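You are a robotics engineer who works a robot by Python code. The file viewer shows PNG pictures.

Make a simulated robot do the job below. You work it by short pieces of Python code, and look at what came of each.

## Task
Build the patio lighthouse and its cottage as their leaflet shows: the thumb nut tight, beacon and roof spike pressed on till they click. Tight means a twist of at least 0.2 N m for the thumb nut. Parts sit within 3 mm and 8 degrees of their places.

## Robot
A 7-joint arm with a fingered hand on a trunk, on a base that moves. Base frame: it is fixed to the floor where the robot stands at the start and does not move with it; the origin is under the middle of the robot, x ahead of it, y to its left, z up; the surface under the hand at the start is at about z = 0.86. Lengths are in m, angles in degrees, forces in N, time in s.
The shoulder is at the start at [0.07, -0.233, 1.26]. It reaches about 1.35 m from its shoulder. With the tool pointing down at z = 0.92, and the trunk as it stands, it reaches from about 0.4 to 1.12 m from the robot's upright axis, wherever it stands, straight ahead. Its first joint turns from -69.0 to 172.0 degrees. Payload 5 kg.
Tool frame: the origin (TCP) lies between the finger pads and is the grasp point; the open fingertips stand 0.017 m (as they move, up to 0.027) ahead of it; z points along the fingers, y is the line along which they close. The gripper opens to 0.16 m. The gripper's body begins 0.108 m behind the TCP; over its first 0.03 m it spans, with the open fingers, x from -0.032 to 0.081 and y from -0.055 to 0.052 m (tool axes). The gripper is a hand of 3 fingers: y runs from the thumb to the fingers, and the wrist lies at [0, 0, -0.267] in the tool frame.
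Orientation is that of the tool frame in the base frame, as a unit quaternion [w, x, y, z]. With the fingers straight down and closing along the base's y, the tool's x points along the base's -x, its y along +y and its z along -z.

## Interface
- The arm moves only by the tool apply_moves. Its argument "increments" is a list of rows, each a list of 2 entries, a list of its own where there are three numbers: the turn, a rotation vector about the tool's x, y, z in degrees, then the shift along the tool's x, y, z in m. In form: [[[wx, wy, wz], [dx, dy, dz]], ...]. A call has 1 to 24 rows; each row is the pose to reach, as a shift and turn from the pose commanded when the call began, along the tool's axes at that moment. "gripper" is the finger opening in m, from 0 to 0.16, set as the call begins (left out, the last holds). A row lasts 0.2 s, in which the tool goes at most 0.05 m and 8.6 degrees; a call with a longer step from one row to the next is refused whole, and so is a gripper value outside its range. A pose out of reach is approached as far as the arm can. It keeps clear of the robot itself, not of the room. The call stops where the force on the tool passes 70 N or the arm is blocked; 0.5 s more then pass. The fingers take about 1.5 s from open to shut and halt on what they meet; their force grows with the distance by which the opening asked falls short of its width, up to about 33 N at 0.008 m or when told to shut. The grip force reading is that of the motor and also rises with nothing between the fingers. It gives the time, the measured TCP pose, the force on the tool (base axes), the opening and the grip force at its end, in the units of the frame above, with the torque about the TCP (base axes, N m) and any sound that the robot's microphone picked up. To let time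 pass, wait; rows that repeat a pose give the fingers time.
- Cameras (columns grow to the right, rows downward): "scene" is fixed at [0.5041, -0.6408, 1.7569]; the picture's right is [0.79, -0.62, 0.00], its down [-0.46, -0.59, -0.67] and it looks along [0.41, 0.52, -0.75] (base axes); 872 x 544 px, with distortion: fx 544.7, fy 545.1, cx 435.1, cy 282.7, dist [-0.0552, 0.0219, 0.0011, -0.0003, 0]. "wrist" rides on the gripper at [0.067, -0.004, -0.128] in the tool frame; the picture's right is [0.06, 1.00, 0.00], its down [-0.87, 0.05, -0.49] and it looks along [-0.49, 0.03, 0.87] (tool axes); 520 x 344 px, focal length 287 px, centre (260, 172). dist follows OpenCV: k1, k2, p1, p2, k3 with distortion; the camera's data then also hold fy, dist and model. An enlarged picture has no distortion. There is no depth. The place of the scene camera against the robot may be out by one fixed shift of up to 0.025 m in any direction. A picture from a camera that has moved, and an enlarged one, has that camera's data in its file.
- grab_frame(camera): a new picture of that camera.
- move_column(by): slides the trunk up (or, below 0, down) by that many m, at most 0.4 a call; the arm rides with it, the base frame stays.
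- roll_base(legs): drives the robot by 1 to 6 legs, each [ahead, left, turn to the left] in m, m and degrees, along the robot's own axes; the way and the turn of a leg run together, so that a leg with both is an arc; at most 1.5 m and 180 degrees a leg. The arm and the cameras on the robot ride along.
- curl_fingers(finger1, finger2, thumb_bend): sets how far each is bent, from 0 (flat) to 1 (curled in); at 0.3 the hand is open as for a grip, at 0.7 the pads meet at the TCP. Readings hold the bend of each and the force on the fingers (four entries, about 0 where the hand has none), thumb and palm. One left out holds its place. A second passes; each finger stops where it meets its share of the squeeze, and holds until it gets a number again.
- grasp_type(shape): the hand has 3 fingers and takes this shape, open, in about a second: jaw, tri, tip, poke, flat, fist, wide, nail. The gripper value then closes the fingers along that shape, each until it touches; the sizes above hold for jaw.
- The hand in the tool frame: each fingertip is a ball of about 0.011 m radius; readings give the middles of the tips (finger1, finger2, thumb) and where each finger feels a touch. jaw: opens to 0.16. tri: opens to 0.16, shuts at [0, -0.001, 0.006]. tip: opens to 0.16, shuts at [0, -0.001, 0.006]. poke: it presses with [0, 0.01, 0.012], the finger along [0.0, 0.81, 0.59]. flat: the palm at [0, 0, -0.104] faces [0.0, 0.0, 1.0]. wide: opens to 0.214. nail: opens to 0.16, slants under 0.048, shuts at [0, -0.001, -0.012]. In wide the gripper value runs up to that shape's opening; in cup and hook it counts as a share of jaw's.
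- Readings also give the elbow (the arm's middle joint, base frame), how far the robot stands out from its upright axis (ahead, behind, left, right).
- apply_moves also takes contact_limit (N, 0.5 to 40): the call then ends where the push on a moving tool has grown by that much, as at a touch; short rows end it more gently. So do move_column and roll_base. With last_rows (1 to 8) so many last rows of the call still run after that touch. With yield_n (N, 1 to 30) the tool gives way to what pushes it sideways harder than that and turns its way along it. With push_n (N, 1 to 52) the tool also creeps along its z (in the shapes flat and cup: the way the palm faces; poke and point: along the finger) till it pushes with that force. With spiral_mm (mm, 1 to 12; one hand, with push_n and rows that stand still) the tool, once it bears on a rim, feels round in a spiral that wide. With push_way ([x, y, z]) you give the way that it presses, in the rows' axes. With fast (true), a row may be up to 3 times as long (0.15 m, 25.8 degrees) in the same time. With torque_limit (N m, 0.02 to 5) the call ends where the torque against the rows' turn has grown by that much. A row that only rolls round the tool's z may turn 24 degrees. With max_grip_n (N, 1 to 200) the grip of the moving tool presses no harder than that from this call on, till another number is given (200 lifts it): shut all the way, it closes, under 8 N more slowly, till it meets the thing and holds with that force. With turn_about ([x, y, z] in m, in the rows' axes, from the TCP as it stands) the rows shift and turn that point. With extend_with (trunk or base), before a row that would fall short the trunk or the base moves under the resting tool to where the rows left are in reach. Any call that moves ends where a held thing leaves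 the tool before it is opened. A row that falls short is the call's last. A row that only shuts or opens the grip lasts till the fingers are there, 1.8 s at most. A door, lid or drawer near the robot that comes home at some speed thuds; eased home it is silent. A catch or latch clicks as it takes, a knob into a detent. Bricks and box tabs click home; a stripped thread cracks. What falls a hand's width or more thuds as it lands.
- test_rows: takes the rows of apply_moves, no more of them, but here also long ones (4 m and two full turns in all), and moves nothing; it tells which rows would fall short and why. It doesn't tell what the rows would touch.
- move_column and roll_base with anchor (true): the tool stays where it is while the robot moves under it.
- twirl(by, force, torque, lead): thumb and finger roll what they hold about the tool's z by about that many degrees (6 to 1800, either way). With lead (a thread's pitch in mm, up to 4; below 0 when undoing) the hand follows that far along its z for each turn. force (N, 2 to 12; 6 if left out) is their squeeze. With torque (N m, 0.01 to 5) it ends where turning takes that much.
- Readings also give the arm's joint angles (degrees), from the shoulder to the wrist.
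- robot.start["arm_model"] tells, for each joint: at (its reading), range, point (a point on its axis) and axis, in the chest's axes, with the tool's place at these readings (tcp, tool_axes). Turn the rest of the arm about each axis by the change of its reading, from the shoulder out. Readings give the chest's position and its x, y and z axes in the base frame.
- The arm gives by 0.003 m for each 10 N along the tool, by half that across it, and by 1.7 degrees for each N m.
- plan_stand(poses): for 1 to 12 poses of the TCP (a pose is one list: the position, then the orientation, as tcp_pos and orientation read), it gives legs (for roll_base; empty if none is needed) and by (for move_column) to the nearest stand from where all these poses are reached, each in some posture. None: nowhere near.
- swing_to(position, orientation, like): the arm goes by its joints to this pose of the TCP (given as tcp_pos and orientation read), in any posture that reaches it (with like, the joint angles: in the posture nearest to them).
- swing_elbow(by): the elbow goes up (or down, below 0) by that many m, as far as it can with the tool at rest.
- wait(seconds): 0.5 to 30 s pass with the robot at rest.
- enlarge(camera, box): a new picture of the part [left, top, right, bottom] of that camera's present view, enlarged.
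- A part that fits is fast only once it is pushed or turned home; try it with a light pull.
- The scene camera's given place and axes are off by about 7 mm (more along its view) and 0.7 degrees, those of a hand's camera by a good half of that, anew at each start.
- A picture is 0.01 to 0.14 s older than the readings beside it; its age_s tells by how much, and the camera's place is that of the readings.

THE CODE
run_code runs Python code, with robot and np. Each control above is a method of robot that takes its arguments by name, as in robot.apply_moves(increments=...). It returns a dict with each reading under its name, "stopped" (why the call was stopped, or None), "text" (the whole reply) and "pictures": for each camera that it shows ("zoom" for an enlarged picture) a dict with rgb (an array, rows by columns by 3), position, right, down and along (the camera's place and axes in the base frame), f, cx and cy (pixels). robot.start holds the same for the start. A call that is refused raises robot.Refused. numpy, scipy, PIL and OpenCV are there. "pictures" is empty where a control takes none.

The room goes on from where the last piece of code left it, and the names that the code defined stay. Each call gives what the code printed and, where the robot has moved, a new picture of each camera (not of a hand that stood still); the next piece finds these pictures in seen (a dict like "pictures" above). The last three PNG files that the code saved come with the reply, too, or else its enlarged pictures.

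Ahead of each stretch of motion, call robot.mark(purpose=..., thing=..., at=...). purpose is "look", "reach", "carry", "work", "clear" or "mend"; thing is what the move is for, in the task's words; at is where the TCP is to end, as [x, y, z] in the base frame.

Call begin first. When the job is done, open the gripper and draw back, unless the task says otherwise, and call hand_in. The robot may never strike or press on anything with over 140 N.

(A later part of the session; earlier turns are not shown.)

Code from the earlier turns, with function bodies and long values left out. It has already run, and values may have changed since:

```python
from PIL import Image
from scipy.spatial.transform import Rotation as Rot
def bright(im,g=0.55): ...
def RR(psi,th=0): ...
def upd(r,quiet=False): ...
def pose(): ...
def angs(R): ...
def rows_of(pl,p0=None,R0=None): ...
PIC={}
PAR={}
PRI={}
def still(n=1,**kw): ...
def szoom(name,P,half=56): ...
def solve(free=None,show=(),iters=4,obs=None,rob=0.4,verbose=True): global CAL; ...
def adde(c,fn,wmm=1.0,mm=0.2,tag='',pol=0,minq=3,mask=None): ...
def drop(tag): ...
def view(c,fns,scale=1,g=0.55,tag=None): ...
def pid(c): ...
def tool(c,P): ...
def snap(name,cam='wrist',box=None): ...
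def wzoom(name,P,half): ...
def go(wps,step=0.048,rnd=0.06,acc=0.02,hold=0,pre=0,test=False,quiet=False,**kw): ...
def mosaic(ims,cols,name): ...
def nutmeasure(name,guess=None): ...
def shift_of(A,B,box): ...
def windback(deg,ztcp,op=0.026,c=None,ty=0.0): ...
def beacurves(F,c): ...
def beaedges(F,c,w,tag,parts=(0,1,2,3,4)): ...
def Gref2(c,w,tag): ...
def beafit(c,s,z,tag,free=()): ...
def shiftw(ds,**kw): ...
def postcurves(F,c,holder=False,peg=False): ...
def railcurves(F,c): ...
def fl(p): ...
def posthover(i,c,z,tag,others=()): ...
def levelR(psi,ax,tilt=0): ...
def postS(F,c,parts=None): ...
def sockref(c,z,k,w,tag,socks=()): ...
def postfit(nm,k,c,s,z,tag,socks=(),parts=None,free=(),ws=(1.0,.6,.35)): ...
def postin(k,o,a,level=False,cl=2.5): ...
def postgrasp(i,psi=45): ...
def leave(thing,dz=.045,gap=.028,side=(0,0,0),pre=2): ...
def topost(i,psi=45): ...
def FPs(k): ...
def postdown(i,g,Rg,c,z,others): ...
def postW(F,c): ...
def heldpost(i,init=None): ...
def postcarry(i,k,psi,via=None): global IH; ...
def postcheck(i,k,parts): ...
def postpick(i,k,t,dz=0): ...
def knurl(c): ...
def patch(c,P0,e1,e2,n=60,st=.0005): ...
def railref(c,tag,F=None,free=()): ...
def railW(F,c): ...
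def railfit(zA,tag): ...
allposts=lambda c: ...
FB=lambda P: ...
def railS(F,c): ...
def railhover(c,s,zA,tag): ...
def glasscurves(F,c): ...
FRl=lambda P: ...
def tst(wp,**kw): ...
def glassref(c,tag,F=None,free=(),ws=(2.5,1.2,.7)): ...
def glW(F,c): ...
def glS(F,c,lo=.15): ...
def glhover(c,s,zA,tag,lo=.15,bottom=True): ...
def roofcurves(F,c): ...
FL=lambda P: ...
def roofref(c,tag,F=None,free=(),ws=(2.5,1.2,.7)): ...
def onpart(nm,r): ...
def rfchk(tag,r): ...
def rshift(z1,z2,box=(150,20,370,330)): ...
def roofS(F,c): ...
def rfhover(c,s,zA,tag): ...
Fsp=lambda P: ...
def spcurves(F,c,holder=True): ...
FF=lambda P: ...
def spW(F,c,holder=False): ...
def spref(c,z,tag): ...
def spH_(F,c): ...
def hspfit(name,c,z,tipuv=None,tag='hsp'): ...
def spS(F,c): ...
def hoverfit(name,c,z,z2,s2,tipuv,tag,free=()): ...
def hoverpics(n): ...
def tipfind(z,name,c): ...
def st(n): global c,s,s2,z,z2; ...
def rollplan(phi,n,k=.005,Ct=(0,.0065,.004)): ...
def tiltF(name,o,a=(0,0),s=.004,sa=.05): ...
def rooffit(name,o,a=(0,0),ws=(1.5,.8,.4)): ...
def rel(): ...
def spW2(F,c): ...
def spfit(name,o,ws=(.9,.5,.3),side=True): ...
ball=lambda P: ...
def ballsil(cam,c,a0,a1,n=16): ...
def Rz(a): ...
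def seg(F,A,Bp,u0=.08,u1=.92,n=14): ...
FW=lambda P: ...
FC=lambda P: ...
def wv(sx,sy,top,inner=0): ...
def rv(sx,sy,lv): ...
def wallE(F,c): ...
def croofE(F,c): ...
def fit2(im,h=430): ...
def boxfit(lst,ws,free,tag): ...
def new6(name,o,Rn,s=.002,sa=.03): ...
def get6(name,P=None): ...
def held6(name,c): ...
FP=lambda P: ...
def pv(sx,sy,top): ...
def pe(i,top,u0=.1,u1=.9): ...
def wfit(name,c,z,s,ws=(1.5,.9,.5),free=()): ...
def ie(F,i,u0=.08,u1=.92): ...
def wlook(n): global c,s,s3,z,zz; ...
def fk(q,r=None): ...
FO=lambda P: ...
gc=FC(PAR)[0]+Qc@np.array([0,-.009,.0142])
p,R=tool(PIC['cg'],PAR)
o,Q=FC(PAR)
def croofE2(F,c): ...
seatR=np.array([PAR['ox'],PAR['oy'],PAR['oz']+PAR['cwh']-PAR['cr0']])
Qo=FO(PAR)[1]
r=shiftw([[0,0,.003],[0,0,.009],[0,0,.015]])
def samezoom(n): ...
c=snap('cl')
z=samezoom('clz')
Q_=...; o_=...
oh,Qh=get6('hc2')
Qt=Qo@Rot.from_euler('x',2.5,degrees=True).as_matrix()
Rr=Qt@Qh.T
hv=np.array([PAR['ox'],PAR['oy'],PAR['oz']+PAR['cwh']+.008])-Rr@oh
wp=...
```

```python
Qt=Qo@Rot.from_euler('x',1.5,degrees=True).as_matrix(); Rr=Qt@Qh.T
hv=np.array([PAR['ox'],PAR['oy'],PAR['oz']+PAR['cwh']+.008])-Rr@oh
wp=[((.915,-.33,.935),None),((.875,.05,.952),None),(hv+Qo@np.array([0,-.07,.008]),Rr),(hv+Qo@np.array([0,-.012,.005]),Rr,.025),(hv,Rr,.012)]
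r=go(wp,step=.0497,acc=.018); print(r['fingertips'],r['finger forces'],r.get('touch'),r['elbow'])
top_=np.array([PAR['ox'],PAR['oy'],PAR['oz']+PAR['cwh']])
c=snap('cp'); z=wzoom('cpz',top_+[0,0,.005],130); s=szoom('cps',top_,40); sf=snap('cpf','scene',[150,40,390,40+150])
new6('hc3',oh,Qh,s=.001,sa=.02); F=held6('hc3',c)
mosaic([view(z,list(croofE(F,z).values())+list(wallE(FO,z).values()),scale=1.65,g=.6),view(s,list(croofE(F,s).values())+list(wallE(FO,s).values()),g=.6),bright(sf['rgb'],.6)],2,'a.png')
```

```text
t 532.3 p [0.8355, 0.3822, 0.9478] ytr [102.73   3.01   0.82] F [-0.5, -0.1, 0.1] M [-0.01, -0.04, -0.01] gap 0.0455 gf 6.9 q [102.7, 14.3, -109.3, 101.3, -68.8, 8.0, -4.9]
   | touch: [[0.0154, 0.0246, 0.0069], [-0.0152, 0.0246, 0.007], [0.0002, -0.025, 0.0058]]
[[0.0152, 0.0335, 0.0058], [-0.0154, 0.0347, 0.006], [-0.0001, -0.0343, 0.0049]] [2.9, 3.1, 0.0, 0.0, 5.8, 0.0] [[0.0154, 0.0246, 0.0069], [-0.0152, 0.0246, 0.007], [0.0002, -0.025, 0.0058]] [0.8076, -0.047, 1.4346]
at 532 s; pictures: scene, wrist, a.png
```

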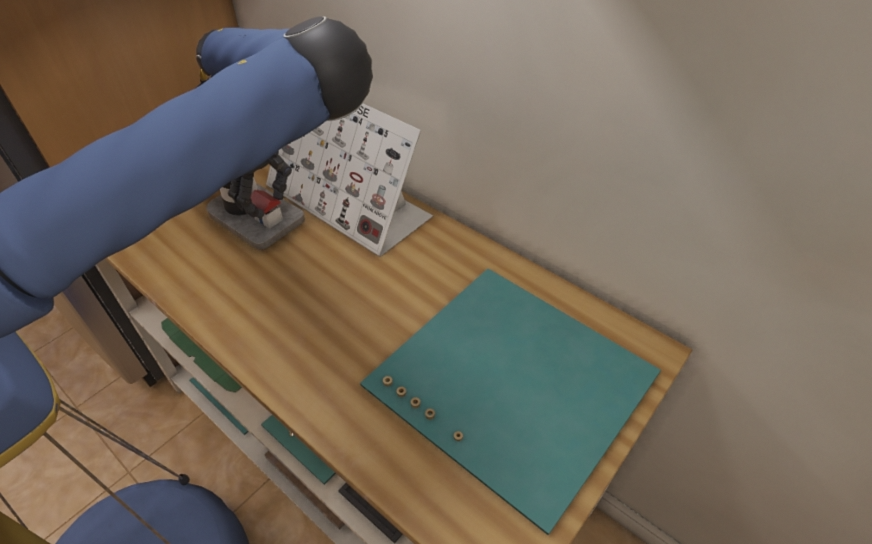

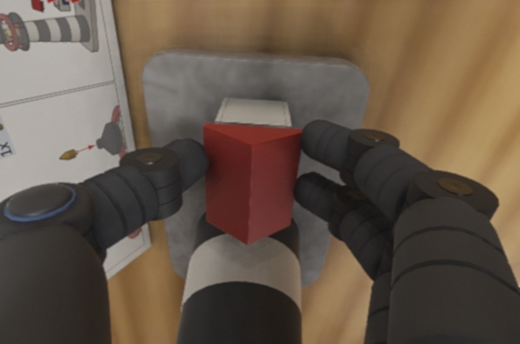

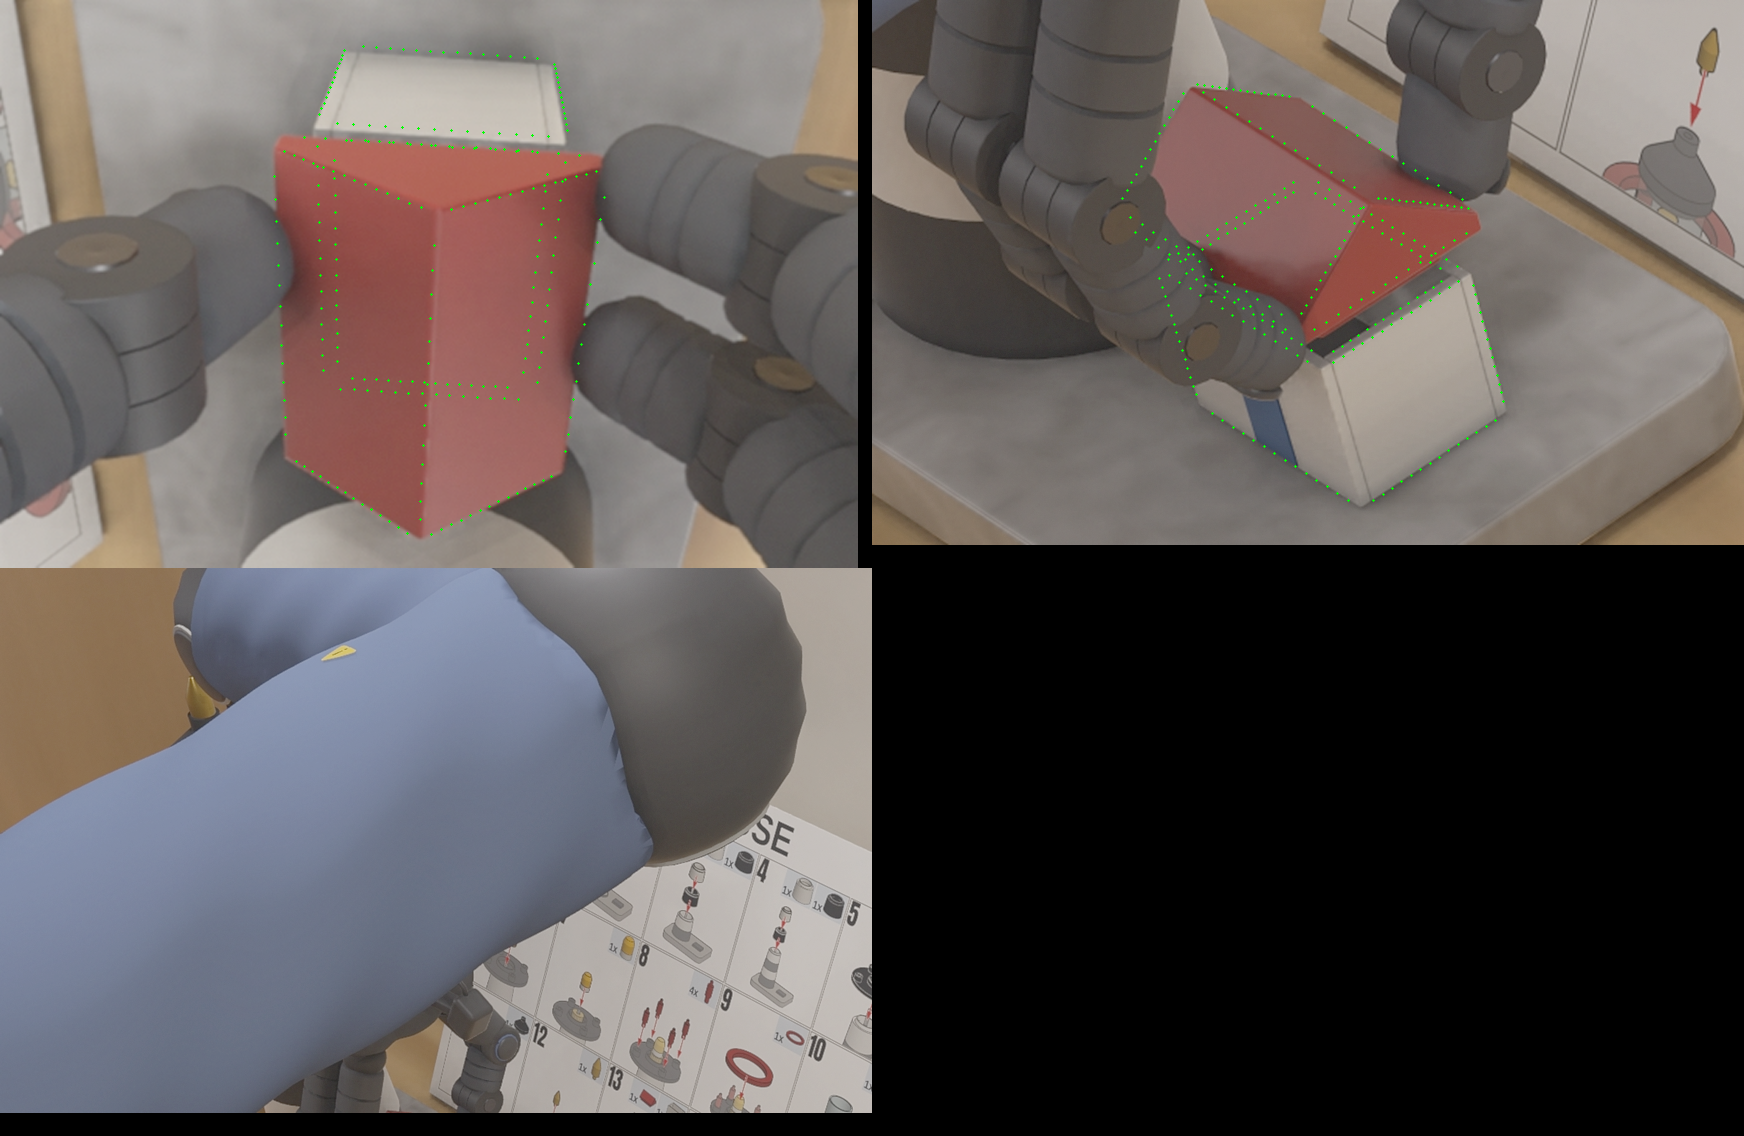

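```python
def cfit(name,c,z,s,ws=(1.5,.9,.5)):
    F=held6(name,c)
    for i in range(3): PRI[pid(c)+str(i)]=(0,.0015)
    for w in ws:
        drop(name)
        for k,f in croofE(F,z).items():
            if k in ('k-1','g1-1','g11'): adde(z,f,w,tag=name+k,minq=2)
        for sx in (-1,1): adde(z,seg(F,rv(sx,-1,1),rv(sx,1,1),.55 if sx==1 else .7,.95,8),w,tag=name+'e',minq=2)
        adde(z,seg(F,rv(1,-1,1),rv(1,1,1),.02,.1,4),w,tag=name+'e',minq=2)
        adde(z,seg(FO,wv(-1,-1,0),wv(1,-1,0)),w,tag=name+'wb',minq=2); adde(z,seg(FO,wv(-1,-1,1),wv(1,-1,1)),w,tag=name+'wt',minq=2)
        for sx in (-1,1): adde(z,seg(FO,wv(sx,-1,0),wv(sx,-1,1)),w,tag=name+'wv',minq=2)
        for j,f in enumerate([seg(F,rv(-1,-1,0),rv(1,-1,0),.15,.95),seg(F,rv(1,1,1),rv(0,1,2)),seg(F,rv(-1,1,1),rv(0,1,2),.6,.95,6),seg(F,rv(1,-1,1),rv(1,1,1),.45,.95,10),seg(F,rv(-1,-1,1),rv(0,-1,2)),seg(F,rv(1,-1,1),rv(0,-1,2))]): adde(s,f,w,tag=name+'s%d'%j,minq=2)
        solve(free=[name,pid(c)],show=[name,pid(c)] if w==ws[-1] else (),verbose=w==ws[-1])
    o,Q=F(PAR); print('roof-walls (mm)',(Qo.T@(o-top_)*1e3).round(2),'rot',Rot.from_matrix(Qo.T@Q).as_rotvec(degrees=True).round(2))
    mosaic([view(z,list(croofE(F,z).values())+list(wallE(FO,z).values()),scale=1.65,g=.6),view(s,list(croofE(F,s).values())+list(wallE(FO,s).values()),g=.6)],2,'a.png')
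    return o,Q
o,Q=cfit('hc3',c,z,s)
s3=szoom('cps3',top_+[.005,-.025,.008],18); F=held6('hc3',c)
def plugv(sx,sy,h): return lambda P:(sx*.01715,sy*.02415,h*P['cr0'])
PE=[seg(F,plugv(-1,-1,0),plugv(1,-1,0),0,1,20),seg(F,plugv(-1,-1,0),plugv(-1,-1,1),0,1,5),seg(F,plugv(1,-1,0),plugv(1,-1,1),0,1,5)]
Image.fromarray(np.vstack([bright(s3['rgb'],.5),view(s3,PE+[seg(F,rv(-1,-1,0),rv(1,-1,0))],g=.5)])).save('b.png')
```

```text
bad: 
q158_0=-0.0001(0.1) q158_1=-0.0012(0.1) q158_2=-0.0002(0.2) q158_3=-0.0001(1.1) q158_4=-0.0002(1.2) q158_5=0.0002(1.1) hc3x=-0.0102(0.2) hc3y=-0.0008(0.1) hc3z=0.0191(0.3) hc3a=0.0185(6.3) hc3b=-0.0160(3.5) hc3c=0.0029(2.6)
roof-walls (mm) [-0.44 -1.63  5.71] rot [ 2.38 -1.07 -0.28]
at 532 s; pictures: a.png, b.png
```

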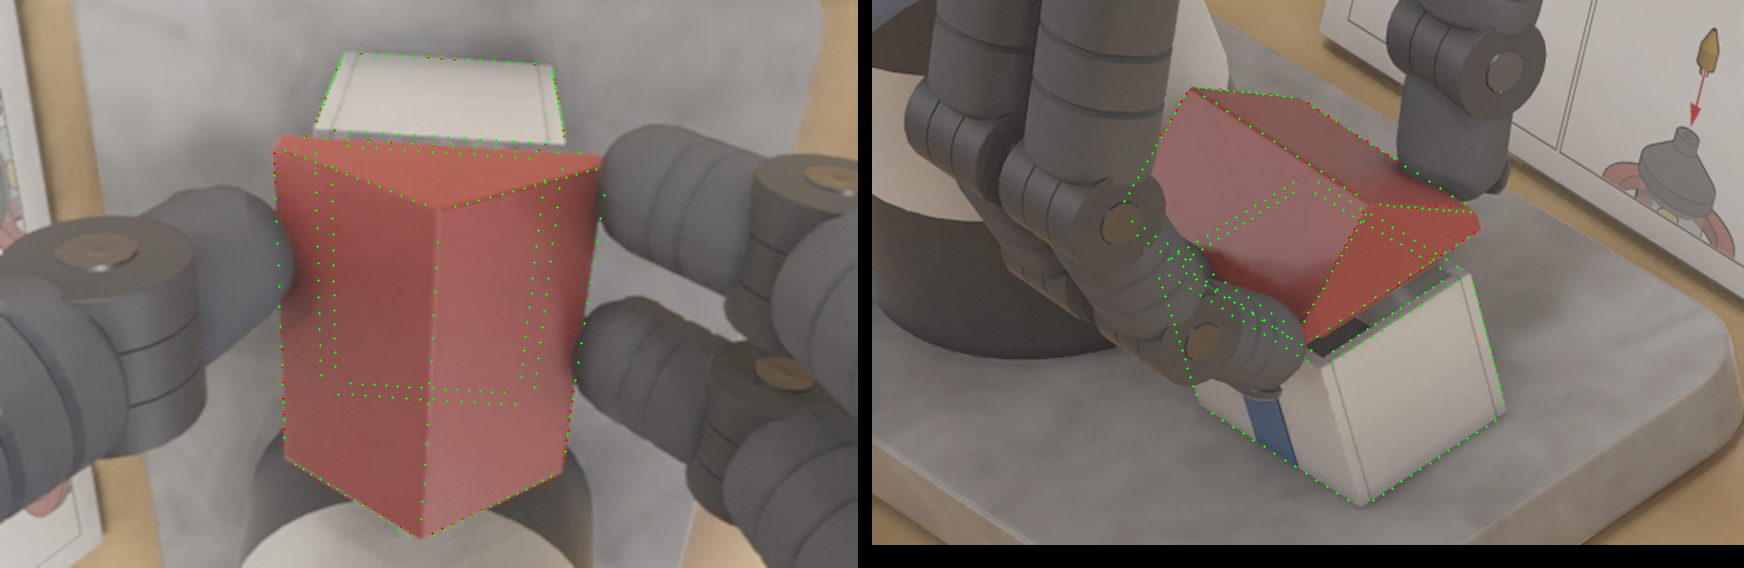

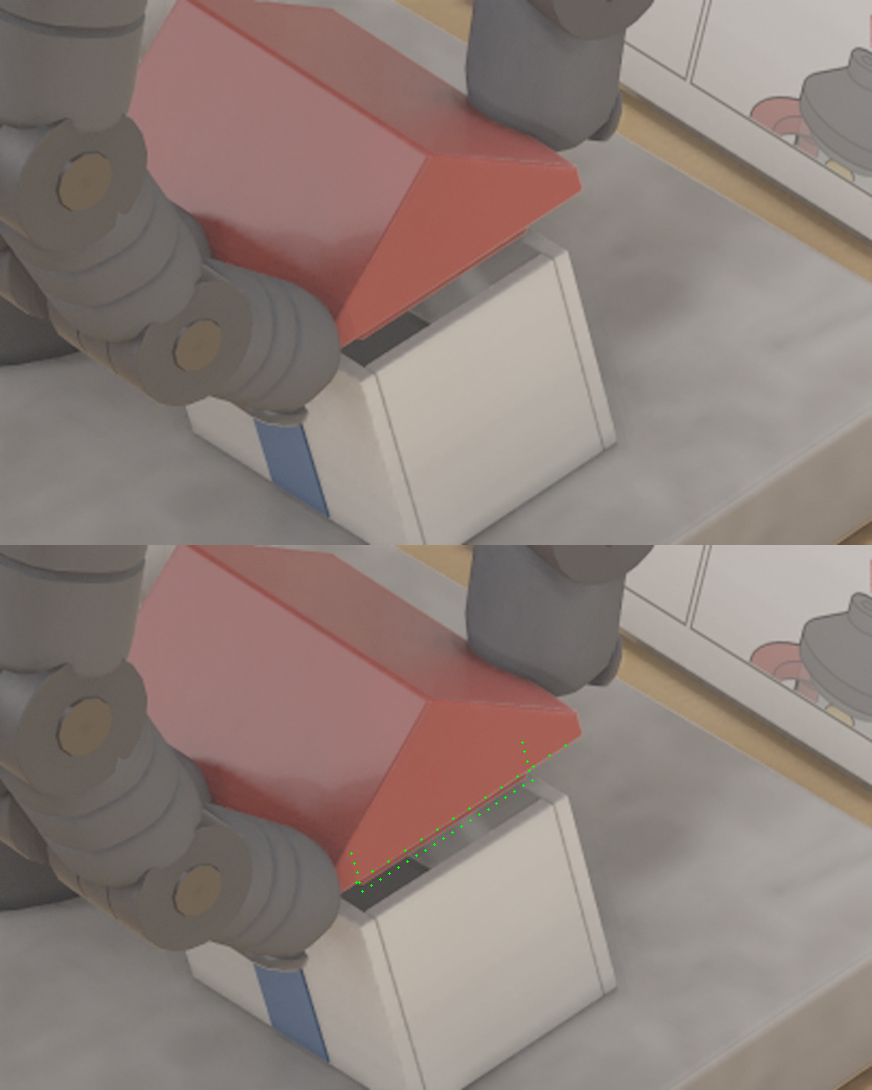

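```python
def lower6(o,Q,Qt,pts,**kw):
    p,R=pose(); D=Qt@Q.T
    return upd(robot.apply_moves(increments=rows_of([(np.array(t)+D@(p-o),D@R) for t in pts]),**kw))
Qt=Qo@Rot.from_euler('xy',[.6,-.2],degrees=True).as_matrix()
r=lower6(o,Q,Qt,[top_+[0,0,h] for h in (.004,.0022,.0013)]); print(r['finger forces'])
def clook(n,prev):
    global c,z,s,s3
    c=snap(n); z=wzoom(n+'z',top_+[0,0,.005],130); s=szoom(n+'s',top_,40); s3=szoom(n+'s3',top_+[.005,-.025,.005],18)
    oh,Qh=get6(prev); new6('h'+n,oh,Qh,s=.0004,sa=.006); o,Q=cfit('h'+n,c,z,s)
    Image.fromarray(bright(s3['rgb'],.5)).save('b.png'); return o,Q
o,Q=clook('cq','hc3')
```

```text
t 533.2 p [0.8348, 0.3836, 0.9447] ytr [103.08   1.25  -0.26] F [-0.1, 0.4, -0.3] M [0.01, 0.0, -0.01] gap 0.0455 gf 6.8 q [102.6, 12.8, -109.8, 99.6, -70.0, 9.5, -5.8]
   | touch: [[0.0147, 0.0248, 0.0065], [-0.0149, 0.0244, 0.0076], [-0.0003, -0.0239, 0.007]]
[3.1, 2.9, 0.1, 0.0, 5.8, 0.0]
bad: hcqk-1:0.49
q159_0=-0.0003(0.1) q159_1=-0.0012(0.1) q159_2=0.0001(0.2) q159_3=-0.0001(1.1) q159_4=-0.0001(1.2) q159_5=0.0002(1.1) hcqx=-0.0101(0.2) hcqy=-0.0008(0.1) hcqz=0.0189(0.2) hcqa=0.0005(4.4) hcqb=-0.0020(2.8) hcqc=0.0006(2.3)
roof-walls (mm) [-1.   -0.83  1.77] rot [0.77 0.01 0.08]
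at 533 s; pictures: scene, wrist, a.png, b.png
```

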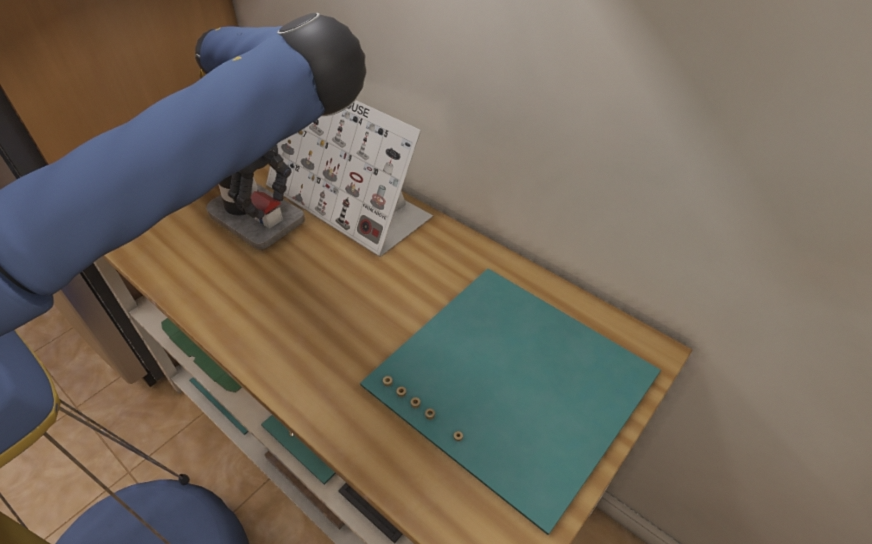

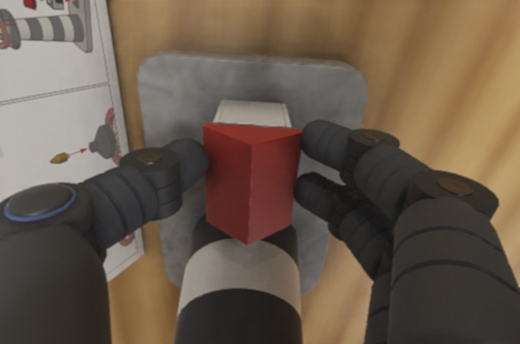

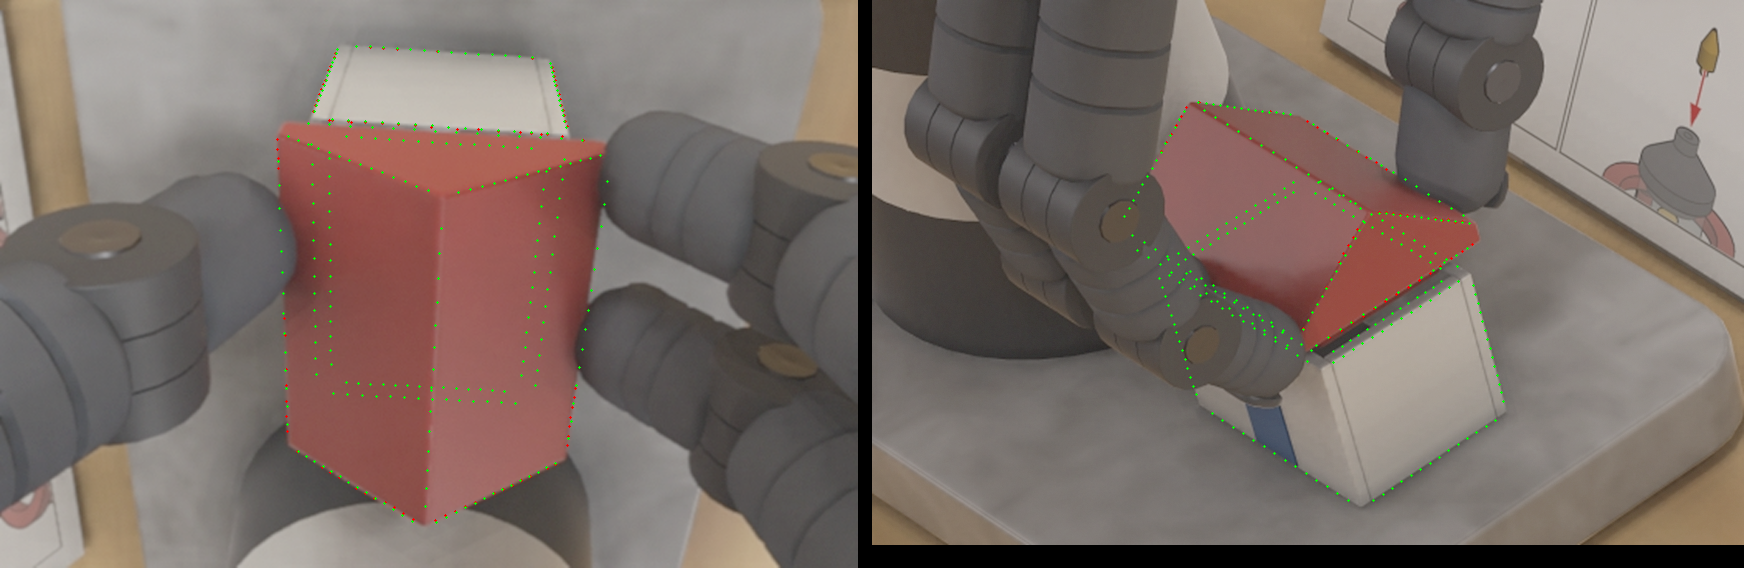

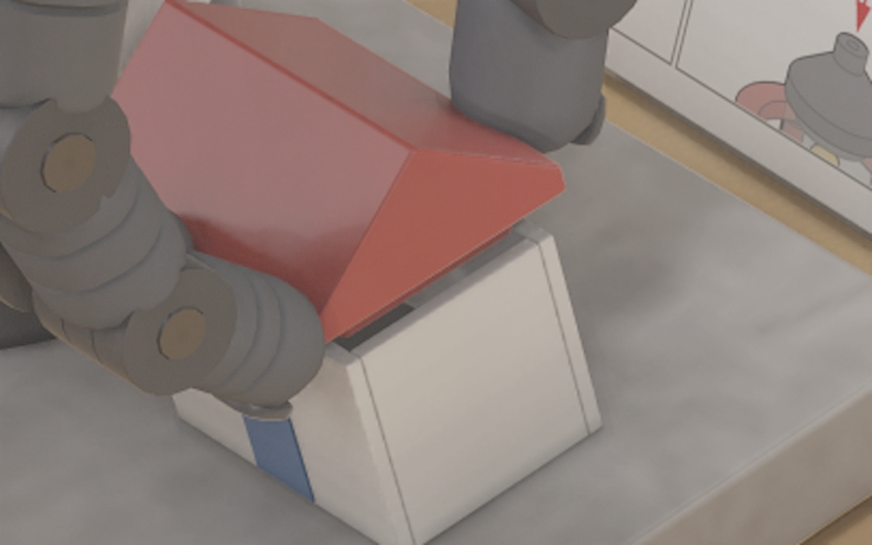

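```python
d=Qo@np.array([.0008,.0007,0])
r=shiftw([d+[0,0,-h] for h in (.0005,.002,.004,.006,.008,.0095,.011)],contact_limit=2.5); print(r['finger forces'],r.get('touch'))
o,Q=clook('cs','hcq')
```

```text
t 534.5 p [0.8356, 0.3838, 0.9425] ytr [103.08   1.41  -0.25] F [0.6, -1.1, 0.2] M [0.01, -0.01, -0.03] gap 0.0457 gf 7.0 q [102.6, 12.5, -110.4, 99.3, -69.4, 9.4, -5.8]
   | touch: [[0.0153, 0.0253, 0.0072], [-0.0145, 0.0251, 0.0071], [0.0, -0.0254, 0.0061]]
   | stopped in row 4: the force on the tool changed by as much as was asked; the commanded pose now lies on the row's line, as far along as the tool got
[3.4, 3.4, 0.1, 0.0, 6.9, 0.0] [[0.0153, 0.0253, 0.0072], [-0.0145, 0.0251, 0.0071], [0.0, -0.0254, 0.0061]]
bad: 
q160_0=0.0001(0.1) q160_1=0.0003(0.1) q160_2=-0.0009(0.2) q160_3=0.0004(1.1) q160_4=-0.0001(1.2) q160_5=-0.0000(1.1) hcsx=-0.0103(0.2) hcsy=-0.0007(0.1) hcsz=0.0186(0.2) hcsa=0.0041(4.3) hcsb=-0.0116(2.8) hcsc=0.0010(2.2)
roof-walls (mm) [ 0.36  1.01 -0.77] rot [ 1.48 -0.13  0.15]
at 535 s; pictures: scene, wrist, a.png, b.png
```

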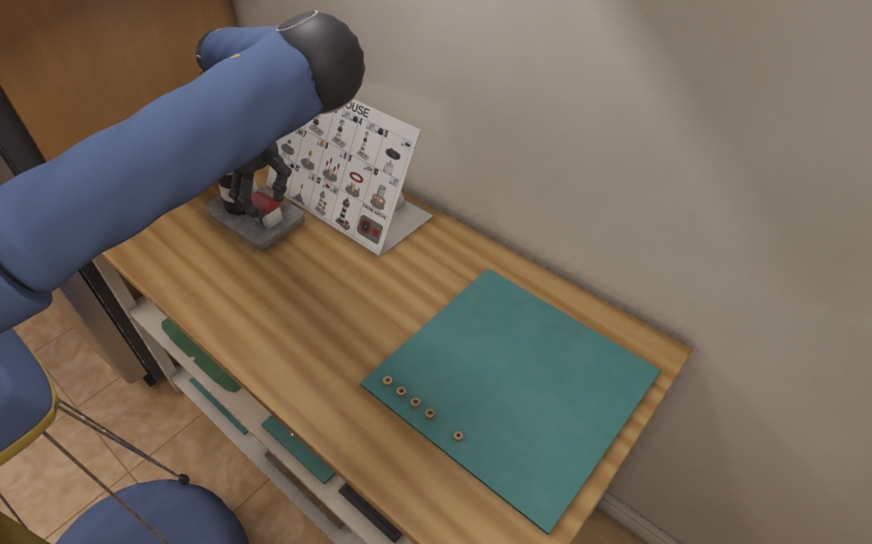

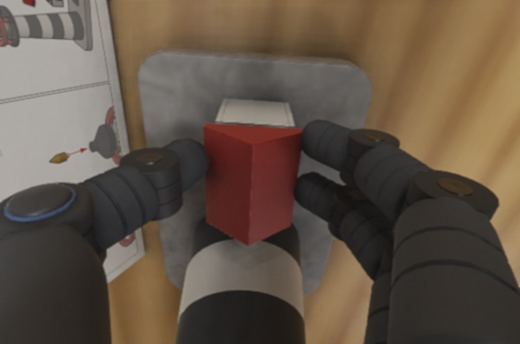

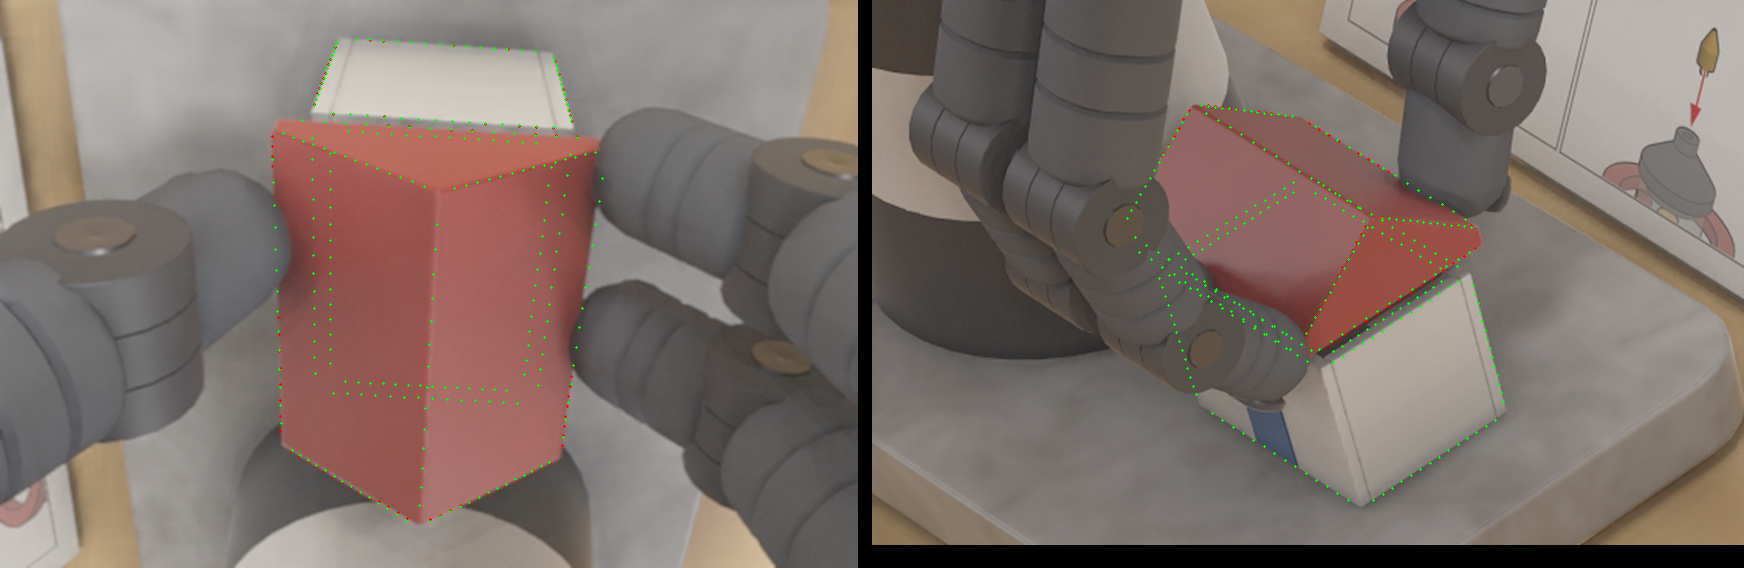

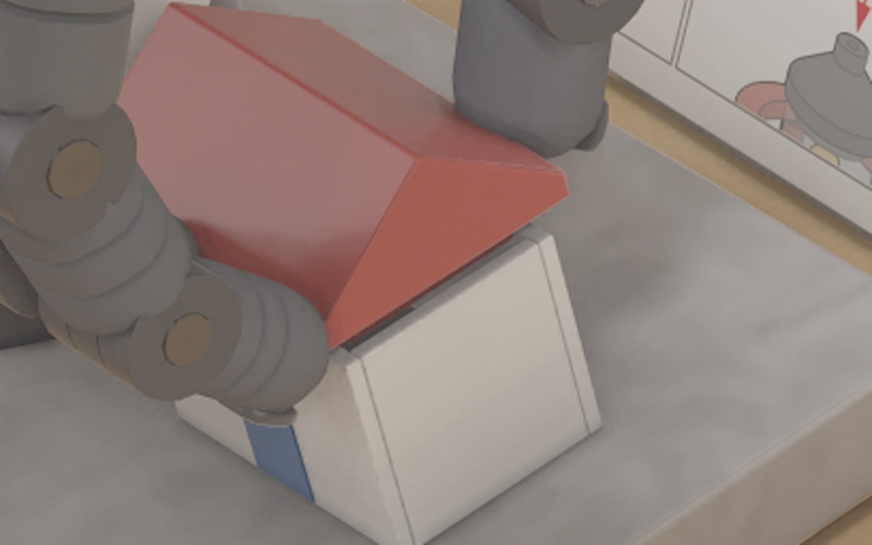

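```python
d=Qo@np.array([-.0002,-.0010,0])
r=shiftw([d+[0,0,-h] for h in (-.0003,0,.002,.004,.006,.0075,.009)],contact_limit=2.5); print(r['finger forces'],r.get('touch'))
o,Q=clook('ct','hcs')
```

```text
t 536.5 p [0.8365, 0.3845, 0.9357] ytr [103.08   1.25  -0.26] F [0.7, -0.3, 2.0] M [-0.02, 0.01, -0.02] gap 0.0457 gf 6.9 q [102.1, 12.5, -110.6, 99.2, -69.3, 9.0, -5.9]
   | touch: [[0.0146, 0.0254, 0.0054], [-0.0141, 0.0254, 0.0074], [-0.0002, -0.0251, 0.0062]]
   | stopped in row 7: the force on the tool changed by as much as was asked; the commanded pose now lies on the row's line, as far along as the tool got
[3.6, 3.4, 0.0, 0.1, 7.0, 0.0] [[0.0146, 0.0254, 0.0054], [-0.0141, 0.0254, 0.0074], [-0.0002, -0.0251, 0.0062]]
bad: 
q161_0=-0.0008(0.1) q161_1=-0.0008(0.1) q161_2=-0.0006(0.2) q161_3=-0.0006(1.2) q161_4=0.0001(1.2) q161_5=0.0000(1.1) hctx=-0.0103(0.2) hcty=-0.0007(0.1) hctz=0.0190(0.2) hcta=-0.0023(4.3) hctb=0.0184(2.8) hctc=-0.0022(2.3)
roof-walls (mm) [ 0.44  0.03 -7.13] rot [ 0.23 -0.1   0.25]
at 537 s; pictures: scene, wrist, a.png, b.png
```

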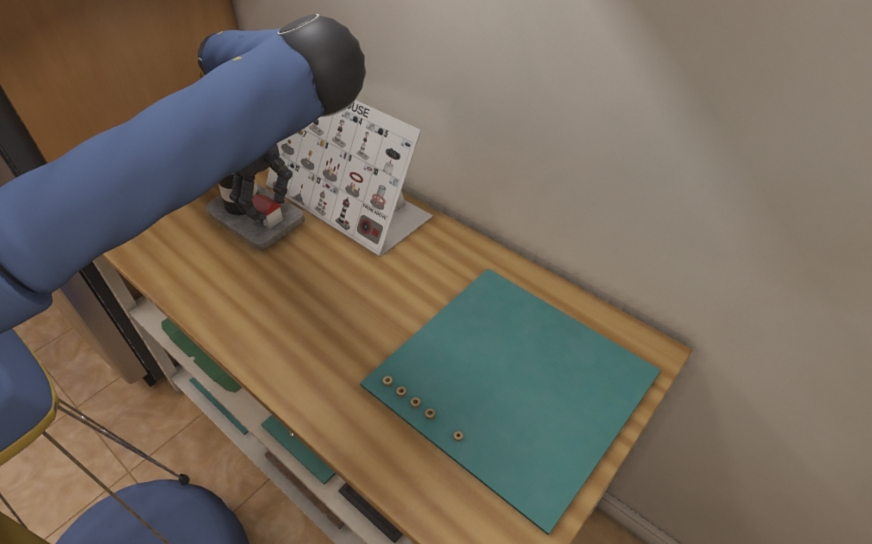

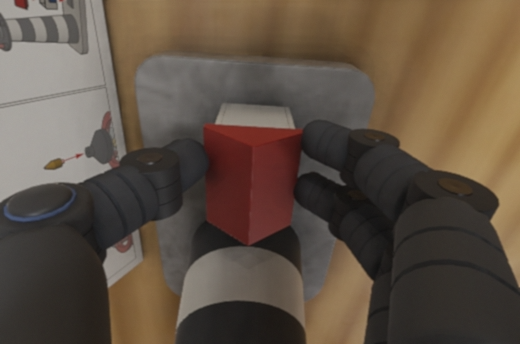

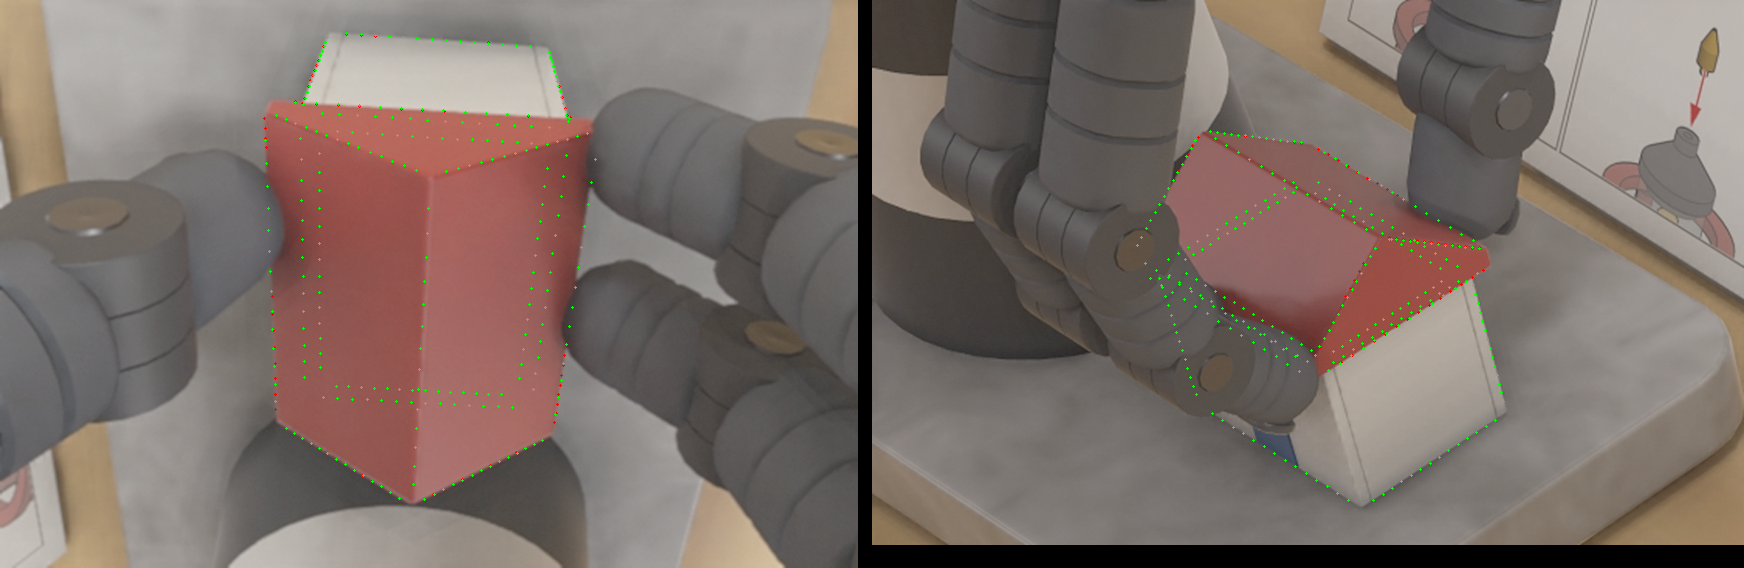

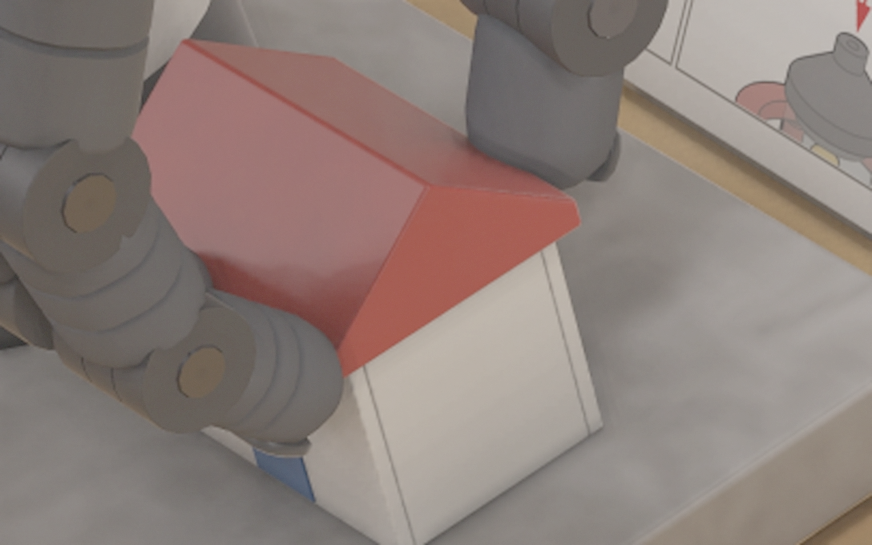

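```python
p,R=pose(); end=np.array([.86,.02,1.02]); Re=RR(100,25)
robot.mark(purpose='clear',thing='cottage roof',at=fl(end))
wp=[(p+Qo@np.array([0,-.03,.025]),R),(p+Qo@np.array([0,-.12,.055]),R),(end,Re)]
r=go(wp,step=.045,acc=.015,rnd=.04,pre=2,gripper=.075)
sA=szoom('finTop',[.811,.493,1.18],56); sB=szoom('finCot',top_,44); sC=snap('finAll','scene',[90,55,410,255]); c=snap('fin')
mosaic([bright(sA['rgb'],.6),bright(sB['rgb'],.6),bright(sC['rgb'],.7)],2,'a.png')
```

```text
t 541.0 p [0.8578, 0.0198, 1.0196] ytr [99.83 25.15  0.28] F [0.4, -0.8, 0.3] M [-0.02, 0.07, 0.01] gap 0.0743 gf 0.1 q [107.2, 63.2, -109.9, 116.2, -61.4, 18.8, -32.5]
at 541 s; pictures: scene, wrist, a.png
```

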